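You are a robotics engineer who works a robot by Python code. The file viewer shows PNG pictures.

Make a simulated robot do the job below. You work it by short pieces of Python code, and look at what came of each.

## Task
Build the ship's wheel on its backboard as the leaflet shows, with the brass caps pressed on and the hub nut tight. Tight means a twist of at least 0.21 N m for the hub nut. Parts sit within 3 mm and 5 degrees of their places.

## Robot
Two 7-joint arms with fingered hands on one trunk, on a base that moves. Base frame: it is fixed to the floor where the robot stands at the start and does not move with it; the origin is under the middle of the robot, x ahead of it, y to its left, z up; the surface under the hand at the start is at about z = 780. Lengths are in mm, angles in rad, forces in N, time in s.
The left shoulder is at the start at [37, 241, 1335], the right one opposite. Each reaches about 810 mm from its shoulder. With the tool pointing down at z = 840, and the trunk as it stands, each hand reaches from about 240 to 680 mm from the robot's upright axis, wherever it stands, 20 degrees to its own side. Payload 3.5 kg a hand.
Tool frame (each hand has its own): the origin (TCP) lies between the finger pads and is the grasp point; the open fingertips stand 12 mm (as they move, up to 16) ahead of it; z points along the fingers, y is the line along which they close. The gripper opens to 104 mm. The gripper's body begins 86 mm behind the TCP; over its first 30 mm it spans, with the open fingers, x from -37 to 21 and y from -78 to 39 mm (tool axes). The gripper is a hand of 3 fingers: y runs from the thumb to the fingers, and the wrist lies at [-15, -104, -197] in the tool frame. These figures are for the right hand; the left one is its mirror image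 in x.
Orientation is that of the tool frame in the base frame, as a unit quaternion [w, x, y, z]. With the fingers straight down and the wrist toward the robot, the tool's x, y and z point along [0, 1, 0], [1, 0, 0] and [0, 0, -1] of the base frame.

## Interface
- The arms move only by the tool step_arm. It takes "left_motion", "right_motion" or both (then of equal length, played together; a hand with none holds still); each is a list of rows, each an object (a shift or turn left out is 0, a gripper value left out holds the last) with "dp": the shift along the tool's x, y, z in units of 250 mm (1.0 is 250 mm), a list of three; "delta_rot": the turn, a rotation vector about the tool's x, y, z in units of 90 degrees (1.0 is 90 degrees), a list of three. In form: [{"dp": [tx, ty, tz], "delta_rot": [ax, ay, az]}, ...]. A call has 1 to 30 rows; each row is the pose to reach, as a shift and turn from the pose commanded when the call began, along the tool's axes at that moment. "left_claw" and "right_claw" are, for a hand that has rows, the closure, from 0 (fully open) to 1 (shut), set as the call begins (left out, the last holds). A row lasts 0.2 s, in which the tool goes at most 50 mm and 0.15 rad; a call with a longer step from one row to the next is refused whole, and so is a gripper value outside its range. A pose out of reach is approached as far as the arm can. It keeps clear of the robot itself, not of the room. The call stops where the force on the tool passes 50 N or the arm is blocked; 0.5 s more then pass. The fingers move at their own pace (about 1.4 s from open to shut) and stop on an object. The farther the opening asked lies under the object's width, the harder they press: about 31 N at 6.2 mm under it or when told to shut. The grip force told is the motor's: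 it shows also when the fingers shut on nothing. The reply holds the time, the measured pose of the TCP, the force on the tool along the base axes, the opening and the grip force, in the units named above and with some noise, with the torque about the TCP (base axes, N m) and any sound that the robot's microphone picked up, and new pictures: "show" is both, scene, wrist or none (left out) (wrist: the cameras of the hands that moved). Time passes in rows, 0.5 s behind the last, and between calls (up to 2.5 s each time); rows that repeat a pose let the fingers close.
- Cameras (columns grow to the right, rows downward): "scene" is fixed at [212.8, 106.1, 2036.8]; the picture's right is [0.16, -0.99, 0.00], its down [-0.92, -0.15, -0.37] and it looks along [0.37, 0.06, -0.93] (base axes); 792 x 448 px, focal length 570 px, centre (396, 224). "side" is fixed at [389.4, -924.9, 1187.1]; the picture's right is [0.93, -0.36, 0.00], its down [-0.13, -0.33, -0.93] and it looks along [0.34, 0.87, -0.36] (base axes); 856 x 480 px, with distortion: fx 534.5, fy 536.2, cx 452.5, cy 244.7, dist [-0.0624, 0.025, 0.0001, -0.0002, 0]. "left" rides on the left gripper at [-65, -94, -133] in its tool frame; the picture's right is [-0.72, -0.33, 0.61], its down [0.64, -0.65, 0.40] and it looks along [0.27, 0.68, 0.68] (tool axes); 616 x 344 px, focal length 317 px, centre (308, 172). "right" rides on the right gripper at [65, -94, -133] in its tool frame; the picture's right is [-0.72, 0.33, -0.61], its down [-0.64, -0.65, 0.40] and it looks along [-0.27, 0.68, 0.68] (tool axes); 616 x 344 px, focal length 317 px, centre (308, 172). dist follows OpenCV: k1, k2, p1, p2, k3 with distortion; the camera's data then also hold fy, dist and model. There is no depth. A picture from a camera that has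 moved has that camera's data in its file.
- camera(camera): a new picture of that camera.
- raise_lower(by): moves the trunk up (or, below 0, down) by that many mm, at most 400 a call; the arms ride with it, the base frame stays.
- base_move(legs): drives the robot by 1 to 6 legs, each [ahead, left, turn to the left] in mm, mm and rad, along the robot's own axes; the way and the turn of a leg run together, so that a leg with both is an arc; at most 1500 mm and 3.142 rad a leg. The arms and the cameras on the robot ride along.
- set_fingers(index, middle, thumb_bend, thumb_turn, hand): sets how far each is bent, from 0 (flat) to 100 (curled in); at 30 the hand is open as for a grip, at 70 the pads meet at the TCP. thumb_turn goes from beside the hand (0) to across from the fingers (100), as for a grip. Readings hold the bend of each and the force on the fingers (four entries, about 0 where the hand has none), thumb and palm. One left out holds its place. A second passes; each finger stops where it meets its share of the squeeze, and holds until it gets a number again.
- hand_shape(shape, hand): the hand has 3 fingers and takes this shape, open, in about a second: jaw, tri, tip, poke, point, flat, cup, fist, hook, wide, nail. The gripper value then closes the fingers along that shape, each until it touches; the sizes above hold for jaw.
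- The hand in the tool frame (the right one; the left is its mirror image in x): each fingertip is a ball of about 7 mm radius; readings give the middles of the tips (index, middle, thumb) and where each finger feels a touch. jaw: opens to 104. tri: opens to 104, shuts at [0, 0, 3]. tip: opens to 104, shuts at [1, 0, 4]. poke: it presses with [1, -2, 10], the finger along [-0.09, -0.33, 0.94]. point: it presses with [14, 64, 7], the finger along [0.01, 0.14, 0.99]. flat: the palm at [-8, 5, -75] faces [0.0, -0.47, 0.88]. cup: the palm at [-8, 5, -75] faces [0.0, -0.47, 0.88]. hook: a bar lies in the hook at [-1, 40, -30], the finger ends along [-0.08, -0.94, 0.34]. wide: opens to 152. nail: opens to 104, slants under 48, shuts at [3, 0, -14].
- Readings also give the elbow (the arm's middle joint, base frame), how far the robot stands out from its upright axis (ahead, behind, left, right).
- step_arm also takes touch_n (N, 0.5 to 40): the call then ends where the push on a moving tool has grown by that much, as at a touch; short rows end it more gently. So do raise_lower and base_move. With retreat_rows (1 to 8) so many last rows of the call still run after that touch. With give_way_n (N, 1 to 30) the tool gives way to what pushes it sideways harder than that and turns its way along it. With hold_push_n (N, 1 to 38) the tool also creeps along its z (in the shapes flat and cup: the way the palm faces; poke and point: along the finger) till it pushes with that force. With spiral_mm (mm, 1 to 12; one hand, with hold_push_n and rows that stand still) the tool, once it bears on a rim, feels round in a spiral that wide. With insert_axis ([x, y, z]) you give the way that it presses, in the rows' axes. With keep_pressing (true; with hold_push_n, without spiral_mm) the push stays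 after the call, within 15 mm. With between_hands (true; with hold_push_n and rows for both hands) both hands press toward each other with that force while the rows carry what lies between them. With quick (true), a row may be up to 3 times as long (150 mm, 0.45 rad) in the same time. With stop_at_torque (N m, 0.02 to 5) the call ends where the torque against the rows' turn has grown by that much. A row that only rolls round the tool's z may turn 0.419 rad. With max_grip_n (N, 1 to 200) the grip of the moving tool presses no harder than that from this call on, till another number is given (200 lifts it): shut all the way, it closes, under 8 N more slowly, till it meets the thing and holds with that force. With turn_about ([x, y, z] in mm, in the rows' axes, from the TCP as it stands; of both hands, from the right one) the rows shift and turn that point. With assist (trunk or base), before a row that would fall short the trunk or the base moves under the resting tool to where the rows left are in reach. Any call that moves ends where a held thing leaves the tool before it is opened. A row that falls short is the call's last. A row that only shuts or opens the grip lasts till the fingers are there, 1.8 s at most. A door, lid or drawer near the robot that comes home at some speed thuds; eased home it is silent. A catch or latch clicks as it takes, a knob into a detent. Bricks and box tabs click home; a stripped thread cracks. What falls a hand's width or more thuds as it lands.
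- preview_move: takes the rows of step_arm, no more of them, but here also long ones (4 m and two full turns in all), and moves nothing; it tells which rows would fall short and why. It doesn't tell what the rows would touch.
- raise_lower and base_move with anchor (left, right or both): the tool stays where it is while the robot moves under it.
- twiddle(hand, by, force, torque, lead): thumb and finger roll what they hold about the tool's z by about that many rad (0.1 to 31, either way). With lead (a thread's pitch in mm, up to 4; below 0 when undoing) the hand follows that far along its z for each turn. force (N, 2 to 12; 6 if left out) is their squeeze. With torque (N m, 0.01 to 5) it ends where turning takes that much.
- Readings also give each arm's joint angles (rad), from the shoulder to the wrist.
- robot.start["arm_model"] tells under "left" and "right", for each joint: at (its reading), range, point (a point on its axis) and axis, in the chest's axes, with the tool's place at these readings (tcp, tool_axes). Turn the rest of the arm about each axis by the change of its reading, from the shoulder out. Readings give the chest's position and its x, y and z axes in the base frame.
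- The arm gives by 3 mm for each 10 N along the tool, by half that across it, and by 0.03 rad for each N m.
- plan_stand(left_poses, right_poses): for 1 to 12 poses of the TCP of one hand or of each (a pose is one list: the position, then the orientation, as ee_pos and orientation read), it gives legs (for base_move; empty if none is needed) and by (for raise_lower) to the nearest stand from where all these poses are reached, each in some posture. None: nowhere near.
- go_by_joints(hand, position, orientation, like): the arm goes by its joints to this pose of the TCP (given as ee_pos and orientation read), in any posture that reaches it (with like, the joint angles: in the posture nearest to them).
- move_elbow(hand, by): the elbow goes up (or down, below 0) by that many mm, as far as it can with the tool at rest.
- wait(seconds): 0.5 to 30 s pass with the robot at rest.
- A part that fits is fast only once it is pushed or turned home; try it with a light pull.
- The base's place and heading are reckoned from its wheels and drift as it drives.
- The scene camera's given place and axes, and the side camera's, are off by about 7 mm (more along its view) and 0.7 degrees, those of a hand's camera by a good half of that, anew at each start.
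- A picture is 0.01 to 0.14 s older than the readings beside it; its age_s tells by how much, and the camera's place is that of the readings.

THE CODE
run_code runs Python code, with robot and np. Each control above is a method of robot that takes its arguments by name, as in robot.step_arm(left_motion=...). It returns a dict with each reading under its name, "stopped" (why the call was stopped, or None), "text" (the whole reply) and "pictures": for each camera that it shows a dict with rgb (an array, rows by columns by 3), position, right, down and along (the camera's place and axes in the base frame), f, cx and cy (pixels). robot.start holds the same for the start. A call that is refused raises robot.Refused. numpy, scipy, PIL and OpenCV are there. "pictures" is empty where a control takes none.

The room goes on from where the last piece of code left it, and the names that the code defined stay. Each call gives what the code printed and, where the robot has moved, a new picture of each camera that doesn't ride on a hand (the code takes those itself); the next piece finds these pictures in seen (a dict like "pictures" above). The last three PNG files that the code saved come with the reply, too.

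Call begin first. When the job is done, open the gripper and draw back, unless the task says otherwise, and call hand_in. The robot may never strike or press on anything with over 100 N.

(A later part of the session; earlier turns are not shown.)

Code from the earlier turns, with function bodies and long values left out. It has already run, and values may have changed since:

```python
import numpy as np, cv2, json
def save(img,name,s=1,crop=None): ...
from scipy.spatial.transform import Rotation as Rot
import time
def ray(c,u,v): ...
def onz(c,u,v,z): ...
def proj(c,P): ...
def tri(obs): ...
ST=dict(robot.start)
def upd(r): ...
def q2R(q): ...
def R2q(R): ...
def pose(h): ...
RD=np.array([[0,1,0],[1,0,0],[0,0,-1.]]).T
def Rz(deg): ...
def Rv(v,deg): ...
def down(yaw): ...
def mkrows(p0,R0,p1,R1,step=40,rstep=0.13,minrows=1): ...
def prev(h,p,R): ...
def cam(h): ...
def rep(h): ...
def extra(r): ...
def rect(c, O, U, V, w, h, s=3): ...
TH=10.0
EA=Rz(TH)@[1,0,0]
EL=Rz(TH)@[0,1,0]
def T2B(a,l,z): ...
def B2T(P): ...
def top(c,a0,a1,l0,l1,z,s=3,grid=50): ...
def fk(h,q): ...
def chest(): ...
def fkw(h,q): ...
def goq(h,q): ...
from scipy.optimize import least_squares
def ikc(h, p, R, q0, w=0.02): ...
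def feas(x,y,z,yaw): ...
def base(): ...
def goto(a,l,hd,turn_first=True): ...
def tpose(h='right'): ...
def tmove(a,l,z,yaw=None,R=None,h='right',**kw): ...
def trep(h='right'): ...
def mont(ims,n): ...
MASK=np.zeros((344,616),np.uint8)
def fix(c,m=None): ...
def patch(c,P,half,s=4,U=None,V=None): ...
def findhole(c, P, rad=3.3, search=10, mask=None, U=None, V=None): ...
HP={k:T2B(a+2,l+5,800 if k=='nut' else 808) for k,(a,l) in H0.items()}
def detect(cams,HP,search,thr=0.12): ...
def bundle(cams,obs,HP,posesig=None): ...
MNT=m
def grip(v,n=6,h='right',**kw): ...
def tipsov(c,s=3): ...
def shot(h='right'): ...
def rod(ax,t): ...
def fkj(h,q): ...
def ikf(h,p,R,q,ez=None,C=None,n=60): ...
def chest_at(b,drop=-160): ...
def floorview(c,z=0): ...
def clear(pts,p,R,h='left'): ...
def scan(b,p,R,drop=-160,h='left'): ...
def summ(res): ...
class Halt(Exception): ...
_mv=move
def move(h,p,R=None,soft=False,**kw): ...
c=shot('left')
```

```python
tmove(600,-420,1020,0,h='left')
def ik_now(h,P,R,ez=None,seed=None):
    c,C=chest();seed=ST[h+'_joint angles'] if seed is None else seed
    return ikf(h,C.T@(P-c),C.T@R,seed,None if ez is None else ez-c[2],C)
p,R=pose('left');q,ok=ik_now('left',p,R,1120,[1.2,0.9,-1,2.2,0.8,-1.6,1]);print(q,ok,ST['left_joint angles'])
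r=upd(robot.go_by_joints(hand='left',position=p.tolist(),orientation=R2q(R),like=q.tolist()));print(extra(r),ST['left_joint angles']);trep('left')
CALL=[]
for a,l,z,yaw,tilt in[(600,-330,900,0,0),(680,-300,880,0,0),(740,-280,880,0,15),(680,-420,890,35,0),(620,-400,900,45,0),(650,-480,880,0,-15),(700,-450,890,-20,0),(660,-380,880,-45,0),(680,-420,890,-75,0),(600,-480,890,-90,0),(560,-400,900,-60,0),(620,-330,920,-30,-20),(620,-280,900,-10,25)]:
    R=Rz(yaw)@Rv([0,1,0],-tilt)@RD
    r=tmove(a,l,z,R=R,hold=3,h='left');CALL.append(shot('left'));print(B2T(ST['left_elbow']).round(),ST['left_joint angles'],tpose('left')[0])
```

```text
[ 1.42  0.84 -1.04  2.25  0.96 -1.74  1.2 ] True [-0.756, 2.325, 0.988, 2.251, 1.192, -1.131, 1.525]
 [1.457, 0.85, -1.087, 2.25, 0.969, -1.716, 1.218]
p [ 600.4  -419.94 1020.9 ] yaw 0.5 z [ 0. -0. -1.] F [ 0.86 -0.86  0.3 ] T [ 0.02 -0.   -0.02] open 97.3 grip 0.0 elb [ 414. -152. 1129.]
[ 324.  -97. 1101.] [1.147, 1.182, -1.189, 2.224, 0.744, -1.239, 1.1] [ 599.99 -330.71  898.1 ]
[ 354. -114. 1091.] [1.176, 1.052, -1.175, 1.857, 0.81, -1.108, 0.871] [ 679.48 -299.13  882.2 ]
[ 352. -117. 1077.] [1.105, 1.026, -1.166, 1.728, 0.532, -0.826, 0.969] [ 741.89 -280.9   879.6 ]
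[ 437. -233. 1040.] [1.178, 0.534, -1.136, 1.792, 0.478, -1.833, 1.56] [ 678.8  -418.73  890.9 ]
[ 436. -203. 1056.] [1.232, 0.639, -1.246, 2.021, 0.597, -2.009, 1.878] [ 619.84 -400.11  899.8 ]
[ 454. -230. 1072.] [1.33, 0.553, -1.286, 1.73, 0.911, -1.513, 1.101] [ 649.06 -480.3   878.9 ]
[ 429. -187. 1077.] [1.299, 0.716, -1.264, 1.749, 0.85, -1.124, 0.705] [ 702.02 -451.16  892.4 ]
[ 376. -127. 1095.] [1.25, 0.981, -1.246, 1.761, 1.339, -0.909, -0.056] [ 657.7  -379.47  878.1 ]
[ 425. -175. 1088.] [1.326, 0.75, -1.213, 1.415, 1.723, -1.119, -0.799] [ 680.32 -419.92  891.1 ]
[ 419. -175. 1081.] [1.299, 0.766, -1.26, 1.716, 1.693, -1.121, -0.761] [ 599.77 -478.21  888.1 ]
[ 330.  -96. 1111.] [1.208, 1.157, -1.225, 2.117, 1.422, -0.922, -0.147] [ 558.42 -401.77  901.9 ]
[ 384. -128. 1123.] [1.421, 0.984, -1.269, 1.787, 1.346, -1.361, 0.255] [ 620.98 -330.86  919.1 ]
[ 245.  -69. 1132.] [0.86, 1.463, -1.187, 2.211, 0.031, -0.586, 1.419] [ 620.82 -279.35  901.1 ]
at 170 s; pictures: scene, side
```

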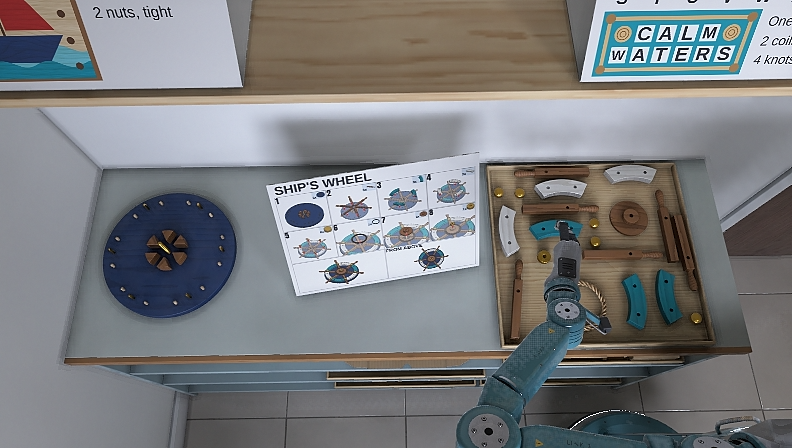

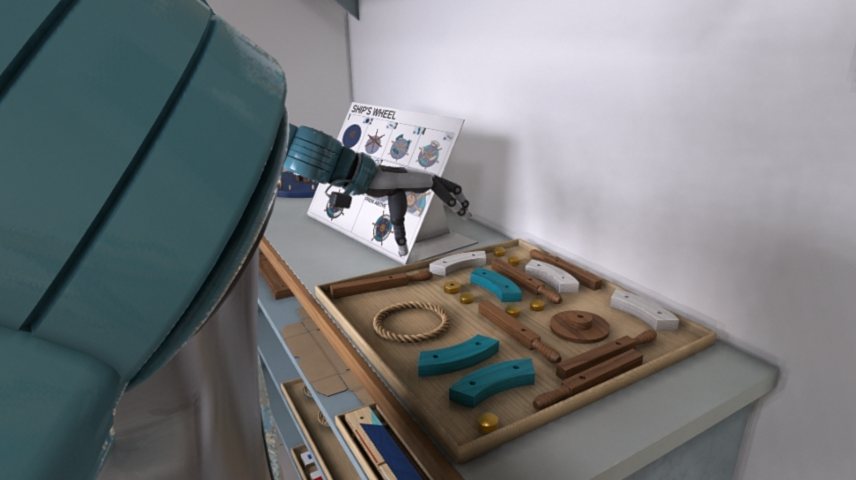

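```python
MNT_R=MNT.copy();MASK_R=MASK.copy();HPR=dict(HP)
MASK=np.zeros((344,616),np.uint8)
cv2.fillPoly(MASK,[np.array([(395,344),(365,305),(303,262),(290,205),(316,180),(310,155),(235,110),(200,98),(0,150),(0,344)])],1)
MNT=np.zeros(6)
HP={k:T2B(*B2T(P)[:2],798 if k=='nut' else 804.2) for k,P in HPR.items()}
HP['T3a']=T2B(585,-536,804);HP['T3b']=T2B(520,-536,804)
obs=detect(CALL,HP,12,0.08);print(len(obs))
m,P,res,sd,_=bundle(CALL,obs,HP);print(m[:3],np.degrees(m[3:]),np.median(np.abs(res)))
MNT=m;HP.update(P)
obs=detect(CALL,HP,4,0.08);print(len(obs))
m,P,res,sd,e=bundle(CALL,obs,HP,(0.3,0.0015));print(m[:3],np.degrees(m[3:]),np.median(np.abs(res)),sd[:3],np.degrees(sd[3:]))
MNT=m;HP.update(P)
for k in P: print(k,B2T(P[k]),B2T(P[k]-HPR[k]),sum(o[1]==k for o in obs))
print([(obs[j][0],obs[j][1],res[j].round(1)) for j in range(len(obs)) if np.abs(res[j]).max()>0.7])
print(np.c_[e[:,:3],np.degrees(e[:,3:])])
save(mont([o[2]['im'] for o in obs],16),'a.png',0.7)
save(tipsov(CALL[1])[300:900,650:1300],'b.png')
```

```text
93
[-1.38 -0.42 -4.74] [0.69 0.2  0.07] 0.32066084536489825
97
[-1.58 -2.54 -4.97] [0.32 0.24 0.3 ] 0.05355188396849542 [0.69 0.72 0.73] [0.13 0.1  0.1 ]
S1 [ 868.35 -304.51  803.67] [ 4.47 -4.   -0.67] 6
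S2 [ 772.77 -343.78  802.92] [ 4.19 -3.82 -1.24] 6
S3 [ 655.62 -471.8   802.37] [ 3.25 -3.71 -1.  ] 10
S5 [ 742.56 -569.91  802.44] [ 4.16 -4.75 -2.06] 4
S6 [ 644.19 -601.05  802.34] [ 3.69 -4.64 -2.21] 5
T1a [ 720.26 -280.62  802.87] [ 4.23 -3.38 -1.5 ] 3
T1b [ 721.15 -345.32  803.  ] [ 3.95 -3.57 -1.3 ] 6
T2a [ 579.73 -467.83  802.71] [ 3.13 -3.15 -0.73] 6
T2b [ 514.79 -464.54  803.13] [ 2.96 -2.59 -0.34] 4
T3a [ 588.56 -540.25  802.11] [ 5.26 -5.84 -5.89] 6
T3b [ 523.63 -538.8   802.55] [ 8.63 -4.8  -5.45] 4
W1a [ 825.45 -304.11  803.11] [ 4.55 -3.74 -1.14] 6
W1b [ 826.52 -368.85  803.03] [ 4.67 -3.97 -1.22] 6
W2a [ 862.61 -477.95  802.86] [ 4.21 -4.54 -1.39] 6
W2b [ 862.42 -542.69  803.  ] [ 4.19 -4.92 -1.53] 5
hub [ 748.98 -489.11  804.86] [ 3.86 -4.25 -1.66] 10
nut [ 654.96 -277.69  796.22] [ 4.13 -3.19 -1.47] 4
[]
[[-0.15 -0.34  0.03  0.09 -0.06 -0.03]
 [ 0.05  0.   -0.23  0.    0.07 -0.04]
 [-0.28  0.33 -0.01 -0.04 -0.04  0.08]
 [ 0.1  -0.16  0.03  0.03  0.02 -0.04]
 [ 0.01 -0.1   0.15  0.03 -0.01 -0.02]
 [ 0.4   0.86 -1.06 -0.06  0.19  0.07]
 [-0.05 -0.08  0.07  0.01  0.01 -0.01]
 [-0.08  0.6  -0.11 -0.09 -0.05  0.03]
 [-0.08  0.05  0.9  -0.05 -0.06  0.  ]
 [ 0.07 -0.13 -0.14  0.03  0.02 -0.03]
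 [-0.15  0.01 -0.01  0.   -0.06  0.01]
 [ 0.16 -0.23  0.55  0.07  0.04 -0.  ]
 [ 0.06 -0.01 -0.12 -0.01  0.03  0.03]]
at 170 s; pictures: a.png, b.png
```

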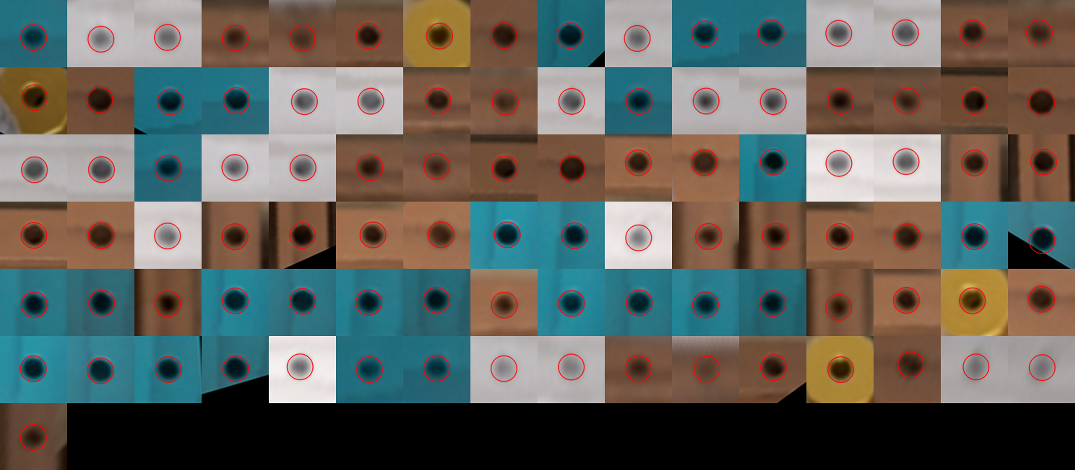

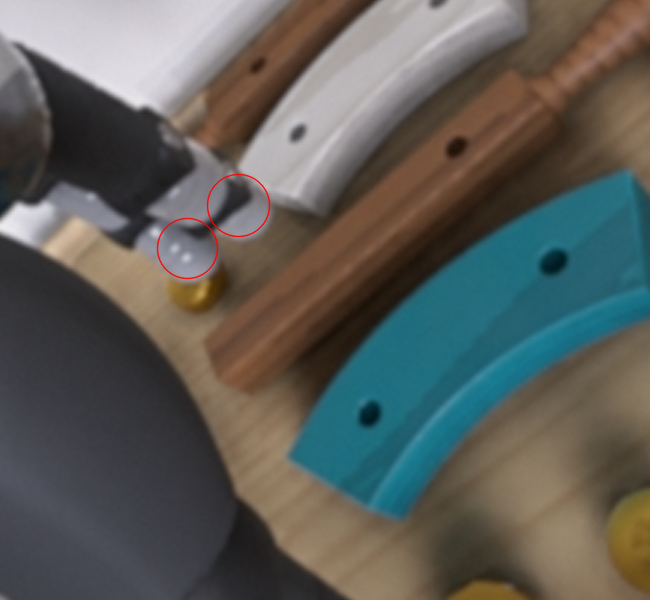

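```python
HT={k:B2T(P) for k,P in HPR.items()}   # true table frame
HL={k:B2T(P) for k,P in HP.items()}
ORG=np.zeros(3)
def T2B(a,l,z): return ORG+EA*a+EL*l+np.array([0,0,z])
def B2T(P): P=np.array(P,float)-ORG;return np.array([P@EA,P@EL,P[2]])
def V2T(v): v=np.array(v,float);return np.array([v@EA,v@EL,v[2]])
def se2(A,B):
    # B ~ R A + t
    A=np.array(A)[:,:2];B=np.array(B)[:,:2];a=A-A.mean(0);b=B-B.mean(0)
    th=np.arctan2((a[:,0]*b[:,1]-a[:,1]*b[:,0]).sum(),(a*b).sum());R=Rz(np.degrees(th))[:2,:2]
    t=B.mean(0)-R@A.mean(0);return np.degrees(th),t,B-(A@R.T+t)
def setframe(th,t):
    global TH,EA,EL,ORG
    TH=th;EA=Rz(TH)@[1,0,0];EL=Rz(TH)@[0,1,0];ORG=np.array([t[0],t[1],0.])
ks=[k for k in HP if k in P and not k.startswith('T3')]
th,t,res=se2([HT[k] for k in ks],[HP[k] for k in ks]);print(th,t,np.abs(res).max());setframe(th,t)
for k in P: HT[k]=B2T(HP[k])
for k in('S4','W3a','W3b'): HT[k][2]=803
def trep(h='left'):
    p,R=tpose(h)
    print('p',p,'yaw %.1f'%np.degrees(np.arctan2(R[1,1],R[0,1])),'z',R[:,2],'F',V2T(ST[h+'_wrist_force']),'T',V2T(ST[h+'_torque']),'open',ST[h+'_opening'],'grip',ST[h+'_gripper_force'],'elb',B2T(ST[h+'_elbow']).round())
def tpose(h='left'):
    p,R=pose(h);return B2T(p),Rz(-TH)@R
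def tmove(a,l,z,yaw=None,R=None,h='left',**kw):
    if R is not None: RR=Rz(TH)@R
    elif yaw is not None: RR=down(yaw+TH)
    else: RR=None
    return move(h,T2B(a,l,z),RR,**kw)
_shot=shot
def shot(h='left'): return _shot(h)
def grip(v,n=6,h='left',**kw):
    return upd(robot.step_arm(**{h+'_motion':[{'dp':[0,0,0]}]*n,h+'_claw':float(v)},**kw))
def transit(z=950):
    b=base();tmove(555,b[1]+270,z,0);
transit();trep();print(base(),ST['left_joint angles'])
t0=time.time();goto(125,0,0);print(time.time()-t0);trep();print(ST['stands out'])
c=fix(shot());save(top(c,400,900,0,500,780,2),'a.png')
```

```text
9.826207032103907 [ 5.45 -0.74] 0.975594574681736
p [ 557.09 -334.14  949.2 ] yaw 0.3 z [ 0.  0. -1.] F [ 0.28 -0.15  0.  ] T [-0.01  0.03 -0.04] open 97.3 grip 0.0 elb [ 305.  -82. 1124.]
[ 119.2  -604.68    0.32] [1.213, 1.246, -1.119, 2.414, 0.852, -1.389, 1.155]
base [125.65   1.51  -0.43] None 
3.991990804672241
p [561.79 266.06 948.8 ] yaw 0.2 z [ 0.  0. -1.] F [ 0.16 -0.23 -0.4 ] T [-0.02 -0.01 -0.02] open 97.3 grip 0.1 elb [ 312.  518. 1122.]
[512.0, 240.0, 585.0, 346.0]
at 178 s; pictures: scene, side, a.png
```

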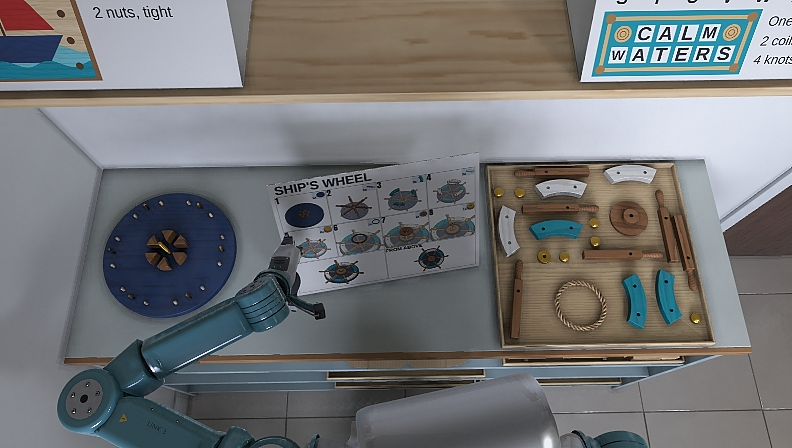

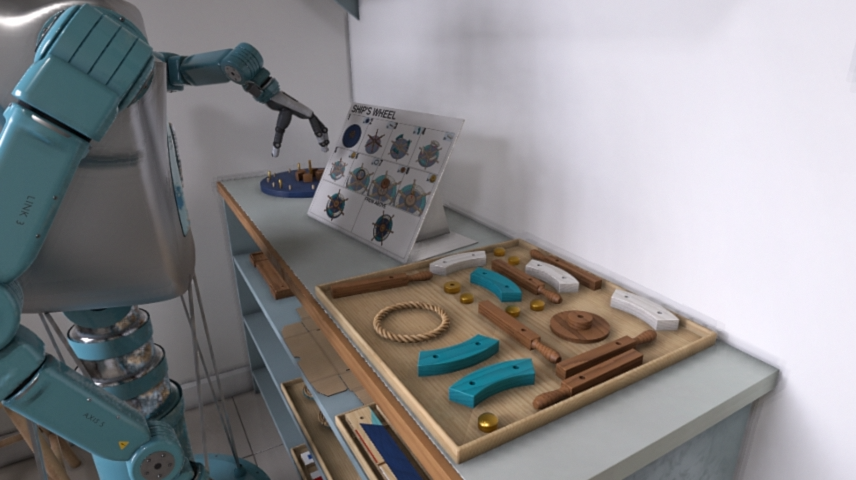

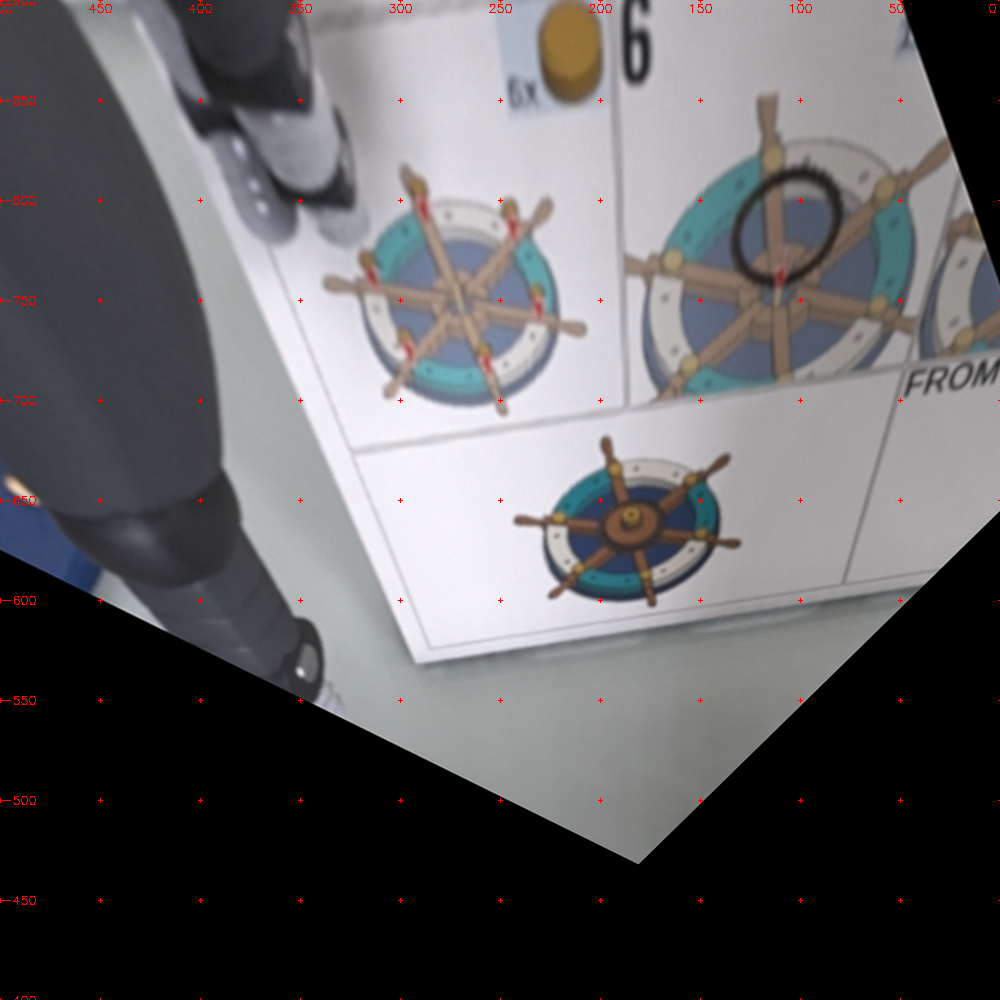

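```python
goto(130,140,0);trep()
def safe(a,l,z,R,h='left',verbose=False):
    P=T2B(a,l,z);RR=Rz(TH)@R
    q,ok=ik_now(h,P,RR)
    pts=np.array([B2T(x) for x in fkw(h,q)[2]]);cl=clear(pts,np.array([a,l,z]),R,h)
    k=min(cl,key=cl.get)
    return ok,k,round(cl[k]),q
def lmove(a,l,z,yaw=None,R=None,minclear=15,**kw):
    if R is None: R=down(yaw) if yaw is not None else tpose()[1]
    ok,k,d,q=safe(a,l,z,R)
    if not ok or d<minclear: raise Halt(f'unsafe {ok} {k} {d} {q}')
    return tmove(a,l,z,R=R,**kw)
BV=[]
for a,l,z,yaw in[(620,560,930,10),(620,660,930,15),(700,670,900,10),(690,620,900,50),(600,620,900,-30),(720,560,900,-25),(650,680,900,70)]:
    lmove(a,l,z,yaw,hold=3);BV.append(shot());trep()
save(mont([c['rgb'][:,216:] for c in BV],4),'a.png')
save(top(fix(BV[1]),500,840,420,760,792,3),'b.png')
```

```text
base [127.37 140.97  -0.2 ] None 
p [566.47 404.39 948.4 ] yaw 0.2 z [ 0.  0. -1.] F [-0.9   0.06  0.1 ] T [-0.02 -0.02 -0.04] open 97.3 grip 0.1 elb [ 313.  654. 1123.]
p [619.82 560.07 930.1 ] yaw 10.1 z [-0. -0. -1.] F [ 0.09  0.49 -1.1 ] T [0.   0.01 0.03] open 97.3 grip 0.1 elb [ 263.  677. 1148.]
p [621.12 659.   930.2 ] yaw 14.8 z [ 0.01  0.   -1.  ] F [ 0.18 -0.13  0.4 ] T [ 0.    0.   -0.02] open 97.3 grip 0.0 elb [ 240.  681. 1164.]
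p [699.1  669.75 901.1 ] yaw 10.3 z [-0. -0. -1.] F [1.14 0.72 0.1 ] T [0.   0.02 0.  ] open 97.3 grip 0.0 elb [ 314.  659. 1123.]
p [690.74 619.74 899.4 ] yaw 50.0 z [ 0.  0. -1.] F [ 0.43  0.13 -0.2 ] T [0.01 0.01 0.02] open 97.3 grip 0.0 elb [ 344.  641. 1112.]
p [599.04 620.   900.7 ] yaw -30.3 z [-0.  0. -1.] F [ 0.14 -0.94  0.5 ] T [0.   0.01 0.  ] open 97.3 grip 0.1 elb [ 243.  680. 1159.]
p [720.15 559.85 899.5 ] yaw -24.9 z [-0.01 -0.   -1.  ] F [ 0.96 -0.88 -0.3 ] T [ 0.01 -0.02 -0.04] open 97.3 grip 0.0 elb [ 355.  636. 1112.]
p [650.46 681.32 898.9 ] yaw 70.0 z [ 0. -0. -1.] F [-0.05  0.31  0.1 ] T [ 0.02  0.02 -0.03] open 97.3 grip 0.1 elb [ 328.  653. 1120.]
at 198 s; pictures: scene, side, a.png, b.png
```

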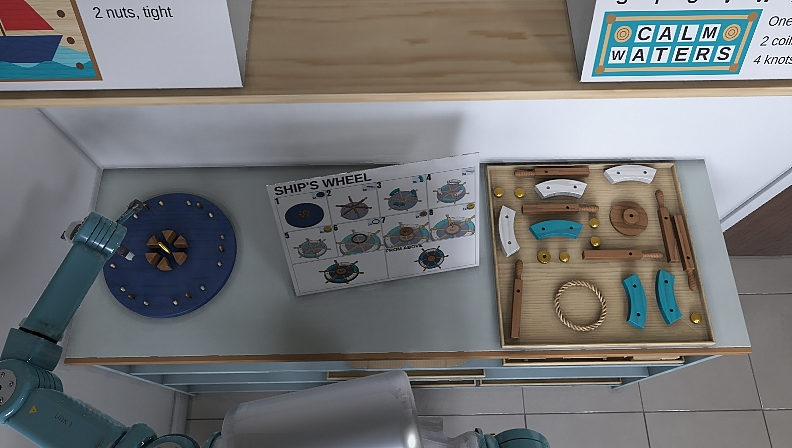

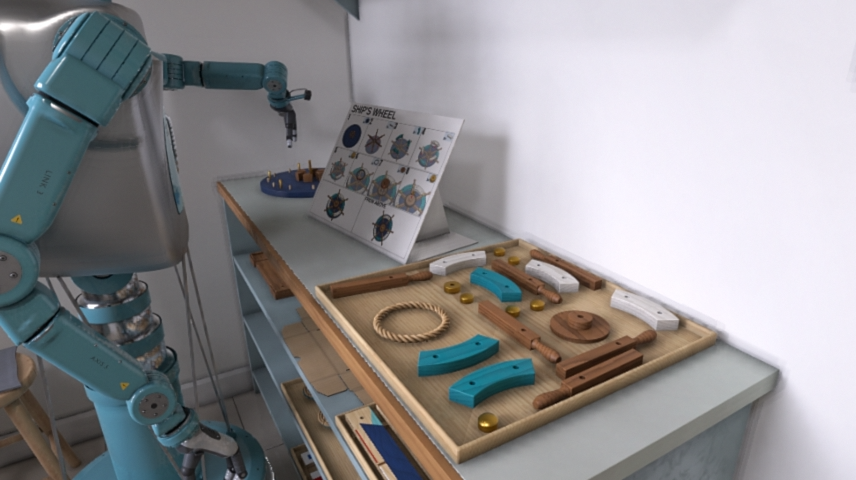

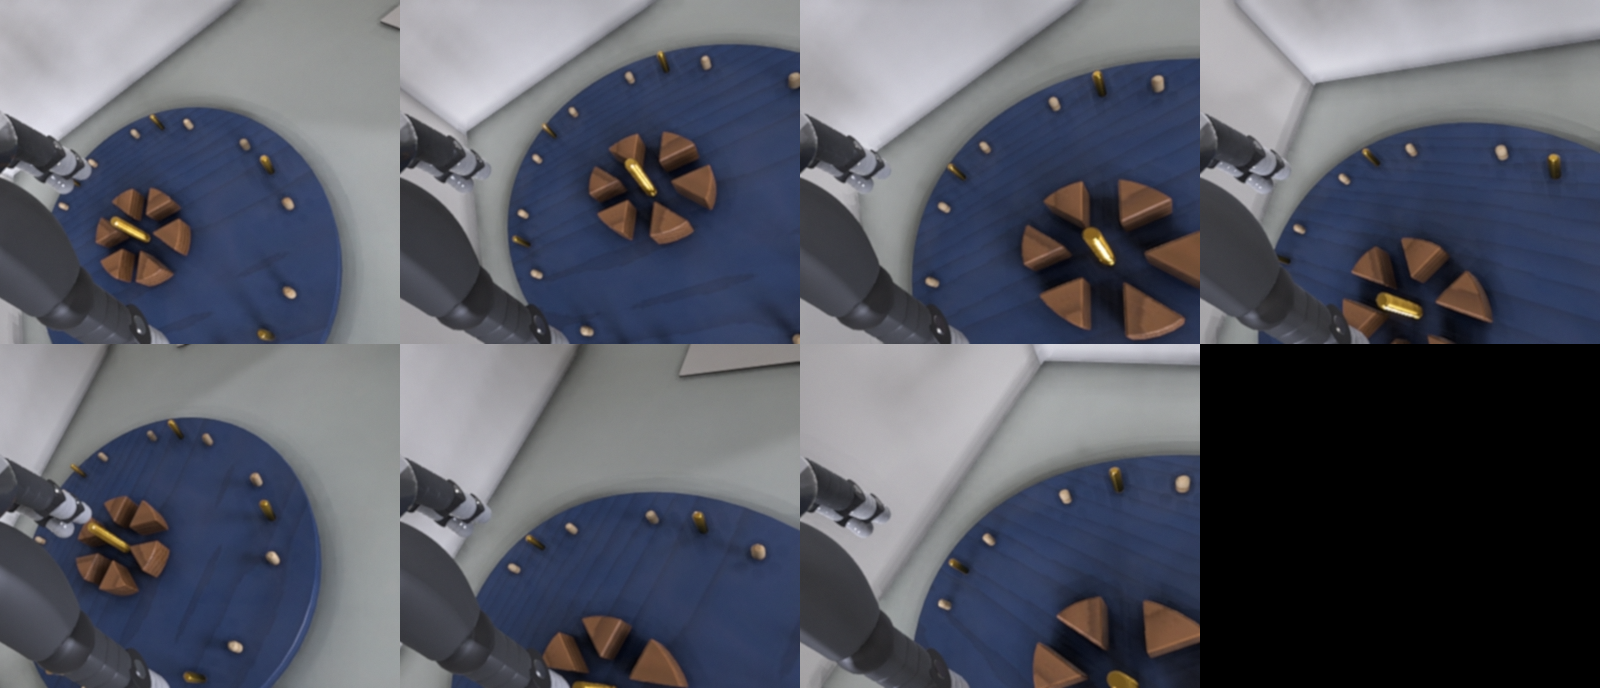

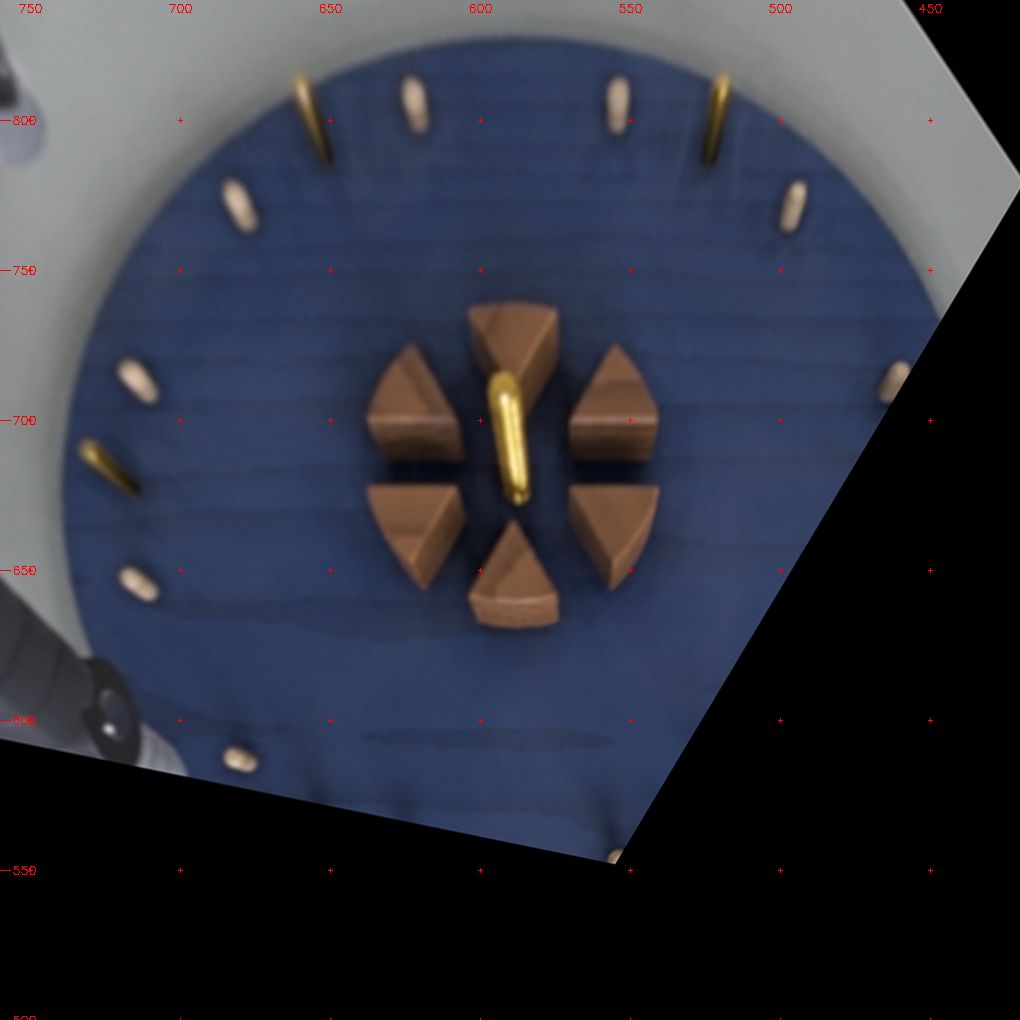

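```python
BC=np.array([677.,588.]);BA=0.0;ZB=792.;ZD=797.
def bp(r,ang,z,t=0):
    an=np.radians(ang+BA);return np.array([BC[0]+r*np.cos(an)-t*np.sin(an),BC[1]+r*np.sin(an)+t*np.cos(an),z])
DANG=[15+30*i for i in range(12)]
def finddowel(c,Pt,search=8,mask=True):
    P=T2B(*Pt);uv=proj(c,P)[0];dist=(P-c['position'])@c['along'];sc=317.2/dist
    if dist<30 or not(12<uv[0]<604 and 12<uv[1]<332): return None
    if mask and MASK[int(uv[1]),int(uv[0])]: return None
    im=c['rgb'].astype(np.float32);n=int((search+14)*sc);u0,v0=int(uv[0])-n,int(uv[1])-n
    ua,va=max(u0,0),max(v0,0);w=im[va:v0+2*n+1,ua:u0+2*n+1]
    d=w[...,2]-w[...,0];blue=d>20
    if blue.mean()<0.3: return None
    bg=np.median(d[blue]);al=np.clip((bg*0.75-d)/(bg*0.9),0,1)
    nl,lab,st,cen=cv2.connectedComponentsWithStats((al>0.5).astype(np.uint8));best=None
    for j in range(1,nl):
        x,y,ww,hh,ar=st[j]
        if x==0 or y==0 or x+ww==w.shape[1] or y+hh==w.shape[0]: continue
        if not(30<ar/sc**2<170): continue
        col=w[lab==j].mean(0)
        if col[2]/col[0]<0.62 or col[0]<70: continue
        e=np.linalg.norm(cen[j]+[ua,va]-uv)/sc
        if e<search and(best is None or e<best[0]): best=(e,j,ar/sc**2)
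    if best is None: return None
    m=cv2.dilate((lab==best[1]).astype(np.uint8),np.ones((3,3)))>0;ww=al*m
    Y,X=np.mgrid[:w.shape[0],:w.shape[1]]
    return np.array([(ww*X).sum()/ww.sum()+ua,(ww*Y).sum()/ww.sum()+va]),best[2]
ob=[]
for i,c in enumerate(BV):
    cf=fix(c)
    for an in DANG:
        d=finddowel(cf,bp(125,an,ZD))
        if d: ob.append((i,an,d[0],d[1]))
print(len(ob),np.round([o[3] for o in ob]))
def f(x,e=None):
    r=[]
    for i,an,uv,_ in ob:
        an2=np.radians(an+x[2]+(x[5] if an%60==15 else -x[5]))
        r.append(proj(fix(BV[i]),T2B(x[0]+x[3]*np.cos(an2),x[1]+x[3]*np.sin(an2),x[4]))[0]-uv)
    return np.concatenate(r)
s=least_squares(f,[677,588,0,125,797,0],loss='soft_l1',f_scale=0.5);print(s.x,np.abs(s.fun).mean())
res=s.fun.reshape(-1,2)
for i in range(len(BV)): 
    j=[k for k,o in enumerate(ob) if o[0]==i];print(i,len(j),res[j].mean(0),res[j].std(0))
BC=s.x[:2].copy();BA=s.x[2];ZD=s.x[4]
def vview(c,Pt,half=25,z0=785,z1=860,s=6):
    # vertical plane through Pt facing the camera
    P=T2B(Pt[0],Pt[1],z1);d=P-c['position'];d[2]=0;d/=np.linalg.norm(d);U=np.array([d[1],-d[0],0])
    im=rect(c,P-U*half,U,[0,0,-1],2*half,z1-z0,s).copy()
    for z in range(int(np.ceil(z0/10))*10,int(z1),10):
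        y=int((z1-z)*s);cv2.line(im,(0,y),(12,y),(255,0,0),1);cv2.putText(im,str(z),(14,y+4),0,0.4,(255,0,0),1);cv2.drawMarker(im,(half*s,y),(255,0,0),cv2.MARKER_CROSS,5,1)
    return im
save(mont([vview(fix(BV[i]),bp(r,an,0),15) for i,r,an in[(1,0,0),(4,0,0),(1,125,30),(2,125,30),(2,125,-30),(5,125,-30),(1,125,15),(2,125,15)]],8),'a.png')
save(mont([top(fix(BV[i]),617,737,528,648,z,4,10) for z in(812,822) for i in(1,2,4)],3),'b.png')
```

```text
35 [ 75.  86.  91. 109. 106. 114. 105. 107.  96.  89. 115. 113.  99.  96.  95. 107. 103.  98.  98. 101.  97.  79.  85.  93.  94.  87. 108.  85.  85.  89. 101.
 105.  95.  93.  87.]
[674.08 587.74  -0.02 125.36 801.6   -0.06] 0.5511494097760075
0 5 [-0.68  0.68] [0.37 0.24]
1 7 [-0.15  0.55] [0.26 0.25]
2 5 [-0.08 -0.32] [0.13 0.1 ]
3 4 [0.78 0.94] [0.37 0.2 ]
4 6 [ 0.37 -0.45] [0.16 0.14]
5 4 [-0.05 -0.92] [0.27 0.07]
6 4 [-0.14 -1.49] [0.44 0.16]
at 198 s; pictures: a.png, b.png
```

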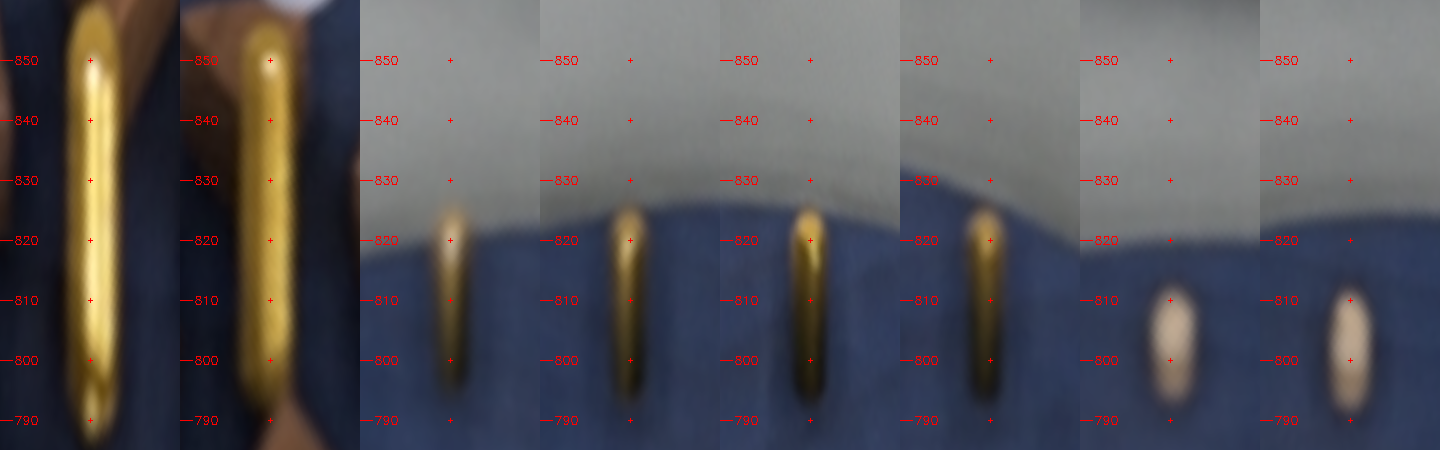

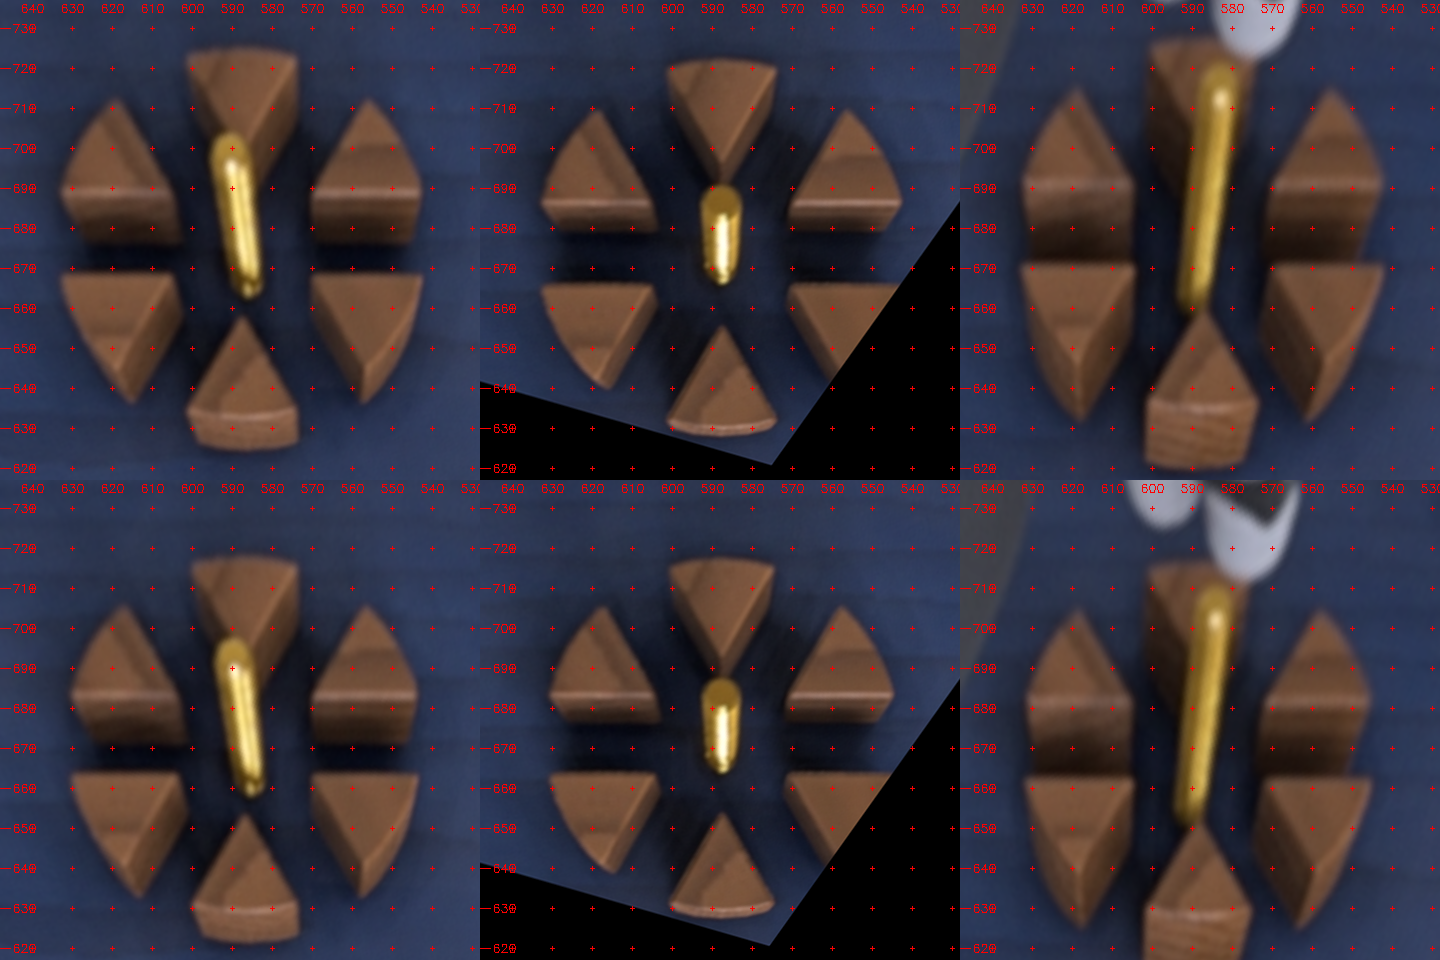

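```python
ZB=795.;ZD=801.6
def boardfit(c,search=6,angs=DANG):
    cf=fix(c);A=[];B=[]
    for an in angs:
        d=finddowel(cf,bp(125.2,an,ZD),search)
        if d: A.append(bp(125.2,an,ZD));B.append(B2T(onz(cf,d[0][0],d[0][1],ZD)))
    A=np.array(A);B=np.array(B)
    return len(A),(B-A).mean(0)[:2],(B-A).std(0)[:2]
lmove(680,620,880,0,hold=3)
for i in range(4):
    r=upd(robot.wait(seconds=0.5));c=shot();print(tpose()[0],B2T(c['position']),boardfit(c))
def rel(d=(0,0,0),rv=(0,0,0),n=1,hold=2,h='left',**kw):
    # shift d and turn rv (deg) in table axes, relative to the commanded pose
    p,R=tpose(h);dp=R.T@np.array(d,float);w=R.T@np.radians(np.array(rv,float))
    rows=[{'dp':(dp*(i/n)/250).tolist(),'delta_rot':(w*(i/n)/(np.pi/2)).tolist()} for i in range(1,n+1)]
    rows+=[rows[-1]]*hold
    return upd(robot.step_arm(**{h+'_motion':rows},**kw))
for d in[(0.5,0,0)]*3+[(0,0.5,0)]*3+[(-0.5,-0.5,0)]*3+[(0,0,-10),(0,0,10)]:
    rel(d);c=shot();print(d,tpose()[0],B2T(c['position']),boardfit(c))
```

```text
[678.96 620.87 881.5 ] [ 585.92  554.17 1013.  ] (4, array([0.99, 0.21]), array([0.27, 0.52]))
[678.96 620.87 881.5 ] [ 585.92  554.17 1013.  ] (4, array([0.94, 0.23]), array([0.26, 0.52]))
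[678.96 620.87 881.5 ] [ 585.9   554.07 1013.  ] (4, array([0.97, 0.15]), array([0.29, 0.53]))
[678.96 620.87 881.5 ] [ 585.92  554.17 1013.  ] (4, array([0.96, 0.24]), array([0.27, 0.54]))
(0.5, 0, 0) [681.2  620.28 881.  ] [ 585.39  554.67 1012.8 ] (4, array([-0.99,  0.81]), array([0.25, 0.41]))
(0.5, 0, 0) [681.18 620.18 881.  ] [ 585.29  554.69 1012.7 ] (4, array([-1.09,  0.83]), array([0.24, 0.38]))
(0.5, 0, 0) [681.57 620.11 880.9 ] [ 587.7   555.08 1013.  ] (4, array([0.6 , 1.13]), array([0.36, 0.43]))
(0, 0.5, 0) [681.64 619.9  880.9 ] [ 587.7   555.08 1013.  ] (4, array([0.6, 1.2]), array([0.35, 0.45]))
(0, 0.5, 0) [681.14 621.71 880.3 ] [ 586.41  554.7  1011.6 ] (4, array([-1.06, -0.11]), array([0.17, 0.39]))
(0, 0.5, 0) [681.24 621.7  880.3 ] [ 586.4  554.6 1011.7] (4, array([-1.03, -0.16]), array([0.19, 0.42]))
(-0.5, -0.5, 0) [680.08 620.88 879.2 ] [ 587.24  555.36 1011.9 ] (4, array([0.87, 0.22]), array([0.2 , 0.42]))
(-0.5, -0.5, 0) [680.87 620.74 879.9 ] [ 586.52  553.56 1012.4 ] (4, array([-0.23, -0.04]), array([0.11, 0.33]))
(-0.5, -0.5, 0) [678.82 621.2  880.5 ] [ 585.09  554.11 1012.4 ] (4, array([-0.88,  0.11]), array([0.15, 0.25]))
(0, 0, -10) [680.  621.  868.9] [ 585.42  553.65 1001.8 ] (4, array([ 0.25, -0.73]), array([0.32, 0.45]))
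(0, 0, 10) [677.83 621.37 879.2 ] [ 586.56  554.97 1012.3 ] (4, array([1.95, 1.38]), array([0.3 , 0.53]))
at 217 s; pictures: scene, side
```

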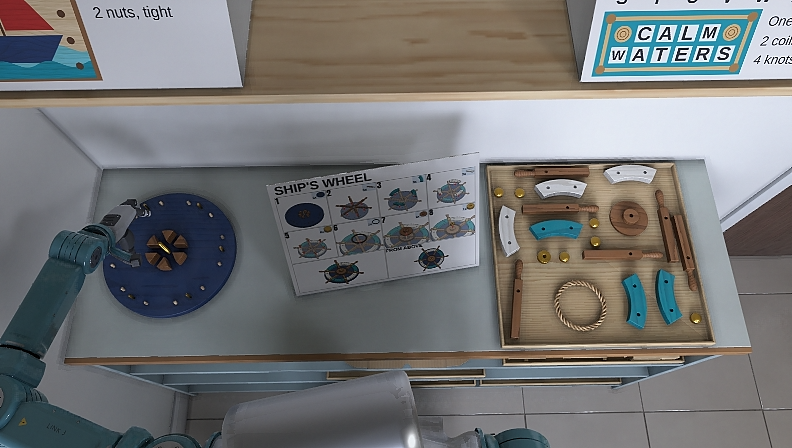

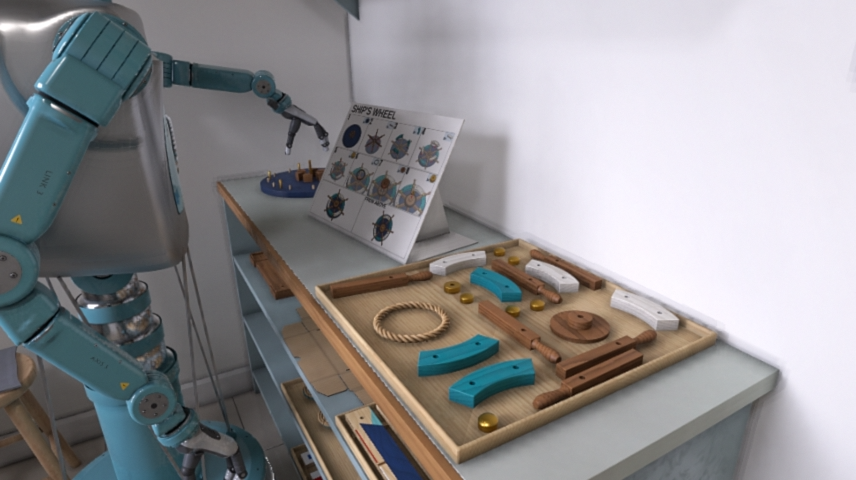

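```python
CM_T=np.array([-65,-94,-133.])
# nominal camera mount from all pictures
Rs=[];Ts=[]
for c in CALL+BV:
    p,R=c['tool'];Rc=np.array([c['right'],c['down'],c['along']]).T;Rs.append(R.T@Rc);Ts.append(R.T@(c['position']-p))
CM_R=Rot.from_matrix(np.array(Rs)).mean().as_matrix();print(np.mean(Ts,0),np.std(Ts,0),np.degrees(Rot.from_matrix([CM_R.T@r for r in Rs]).as_rotvec()).std(0))
def camat(c,p,R):
    d={k:c[k] for k in('f','cx','cy','rgb')};d['position']=p+R@CM_T;d['right'],d['down'],d['along']=(R@CM_R).T;return d
cmd=np.zeros(3);rows=[];p0,R0=pose('left');R0=down(TH)
rng=np.random.default_rng(1);EX=[]
for i in range(14):
    d=rng.uniform(-4,4,3)-cmd*0.5
    if i>=9: d=np.array([0.6,0,0])
    cmd=cmd+d;rel(d,hold=2);c=shot();EX.append(c)
    pf,Rf,_=fkw('left',ST['left_joint angles']);pc=p0+Rz(TH)@cmd
    rows.append(np.r_[boardfit(camat(c,pc,R0))[1],boardfit(camat(c,*c['tool']))[1],boardfit(c)[1],boardfit(camat(c,pf,Rf))[1],V2T(c['tool'][0]-pc),V2T(pf-pc)])
rows=np.array(rows);print('cmd | tool | cam | fk | tool-cmd | fk-cmd');print(rows);print(rows[:9].std(0))
```

```text
[ -64.88  -94.49 -131.54] [0.92 1.06 1.08] [0.08 0.09 0.08]
cmd | tool | cam | fk | tool-cmd | fk-cmd
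[[-0.45 -0.27  2.39 -0.57  1.25 -0.97  3.81  0.78  1.51 -1.35  1.25  1.89 -0.28  2.04]
 [-0.54  0.02  1.22 -0.48  2.14  0.31  2.59 -0.45  0.7  -1.66  1.34  1.4  -1.2   1.72]
 [-0.49  0.31  1.87 -0.79  0.92 -1.42  1.45  0.22  1.91 -2.04  0.42  1.38 -1.05  0.83]
 [-0.51  0.61  2.33 -1.01  0.93  0.55  2.13 -0.61  2.47 -2.91  0.51  1.68 -2.    1.19]
 [-0.63  0.39  2.84  0.08  0.52  0.22  2.88 -0.59  1.78 -1.19  1.88  1.57 -1.7   1.96]
 [-0.02  0.08  3.38 -0.13  0.77 -0.11  1.9   0.23  2.43 -1.17  1.06  1.28 -0.76  0.62]
 [ 0.15 -0.49  3.18  0.56  0.11 -0.72  1.66 -0.04  2.2  -0.22  1.08  0.92 -0.55  0.72]
 [-0.13 -0.32  2.14  0.22  0.95  0.84  2.17 -1.43  1.43 -0.61  0.74  1.72 -1.78  0.53]
 [-0.05  0.69  1.43  0.47  1.07 -0.76  2.32  0.61  0.79 -1.18  0.74  1.17 -1.36  1.21]
 [-0.45  0.44  1.97  0.79  1.   -0.69  2.41  0.5   1.5  -1.2   1.14  1.63 -1.22  1.12]
 [ 0.22  0.58  2.44  0.67  1.04 -0.67  2.26 -0.16  1.33 -1.08  1.04  1.41 -1.61  0.77]
 [-0.16  0.47  0.7   0.5  -0.36 -0.93  1.99  1.16  0.55 -0.94  0.54  1.41 -0.47  0.89]
 [ 0.58  0.58  0.74  0.52 -0.26 -0.86  2.13  1.28 -0.07 -1.04  0.44  0.81 -0.47  0.91]
 [-0.01  0.58  0.81  1.07 -0.81  0.42  2.6   0.89  0.01 -0.65  0.94  1.42 -0.8   1.32]]
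[0.27 0.4  0.7  0.53 0.52 0.73 0.67 0.66 0.61 0.74 0.43 0.28 0.55 0.55]
at 233 s; pictures: scene, side
```

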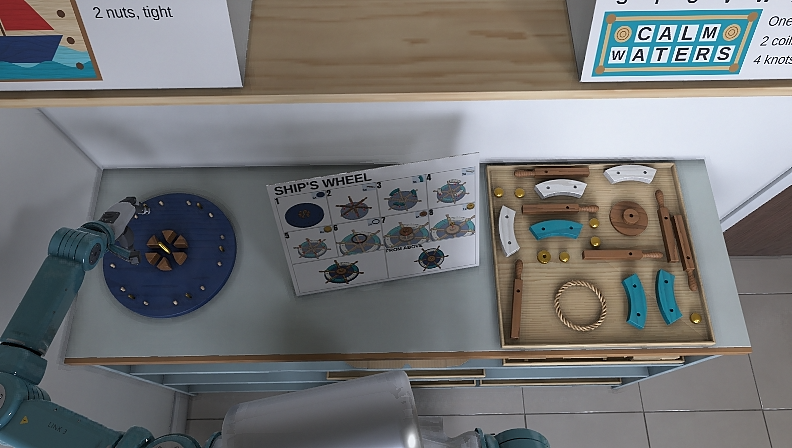

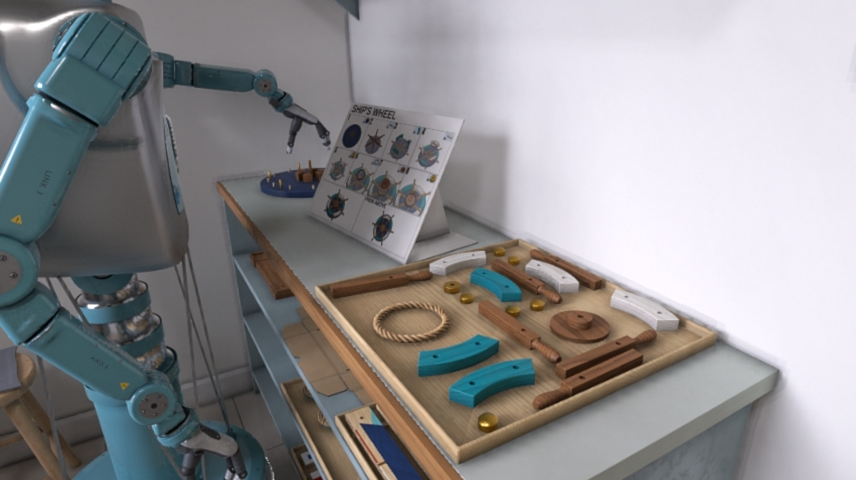

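```python
CM_T=np.mean([c['tool'][1].T@(c['position']-c['tool'][0]) for c in CALL+BV+EX],0);print(CM_T)
def fuse(c):
    # average the tool reading and the camera reading, then apply the mount correction
    p,R=c['tool'];Rc=np.array([c['right'],c['down'],c['along']]).T if 'raw' not in c else c['raw'][1]
    pc=c['position'] if 'raw' not in c else c['raw'][0]
    R2=Rot.from_matrix([R,Rc@CM_R.T]).mean().as_matrix();p2=(p+pc-R2@CM_T)/2
    d=camat(c,p2,R2);d['tool']=(p2,R2);d['tips']=c['tips'];d['q']=c['q'];return fix(d)
def look(): return fuse(shot())
lmove(560,420,880,0,claw=0.7);lmove(520,400,810,0)
r=rel((0,0,-25),n=12,hold=0,touch_n=2);print(r['stopped'],extra(r));trep();print(ST['left_fingertips'],ST['left_finger forces'])
r=upd(robot.wait(seconds=0.5));trep()
rel((0,0,40),n=2,hold=0);transit()
goto(122,-640,0);trep()
lmove(640,-400,880,0,hold=2);c=look();save(top(c,560,800,-640,-320,803,4),'a.png')
```

```text
[ -64.99  -94.5  -131.58]
stopped in row 11 (left hand): the force on the tool changed by as much as was asked; the commanded pose now lies on the row's line, as far along as the tool got left joints allow a turn about the tool's z of: [0.698, -1.571] | stopped in row 11 (left hand): the force on the tool changed by as much as was asked; the commanded pose now lies on the row's line, as far along as the tool got
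p [519.3  399.27 792.2 ] yaw -0.0 z [ 0. -0. -1.] F [-0.39  0.68  0.9 ] T [ 0.01 -0.01  0.02] open 31.8 grip 0.1 elb [ 295.  653. 1074.]
[[-6.0, 21.9, 2.8], [10.8, 23.3, 4.4], [-0.3, -22.1, 3.0]] [0.5, 0.0, 0.0, 0.0, 0.2, 0.0]
p [518.5  396.97 792.6 ] yaw 0.2 z [ 0. -0. -1.] F [0.25 0.26 1.3 ] T [ 0.01 -0.02  0.  ] open 31.7 grip 0.1 elb [ 291.  653. 1072.]
base [ 118.37 -639.95   -0.43] None 
p [ 547.02 -372.99  948.7 ] yaw -0.3 z [-0.01  0.   -1.  ] F [-0.55 -0.82  1.1 ] T [-0.01 -0.05 -0.01] open 31.7 grip 0.0 elb [ 297. -116. 1129.]
at 250 s; pictures: scene, side, a.png
```

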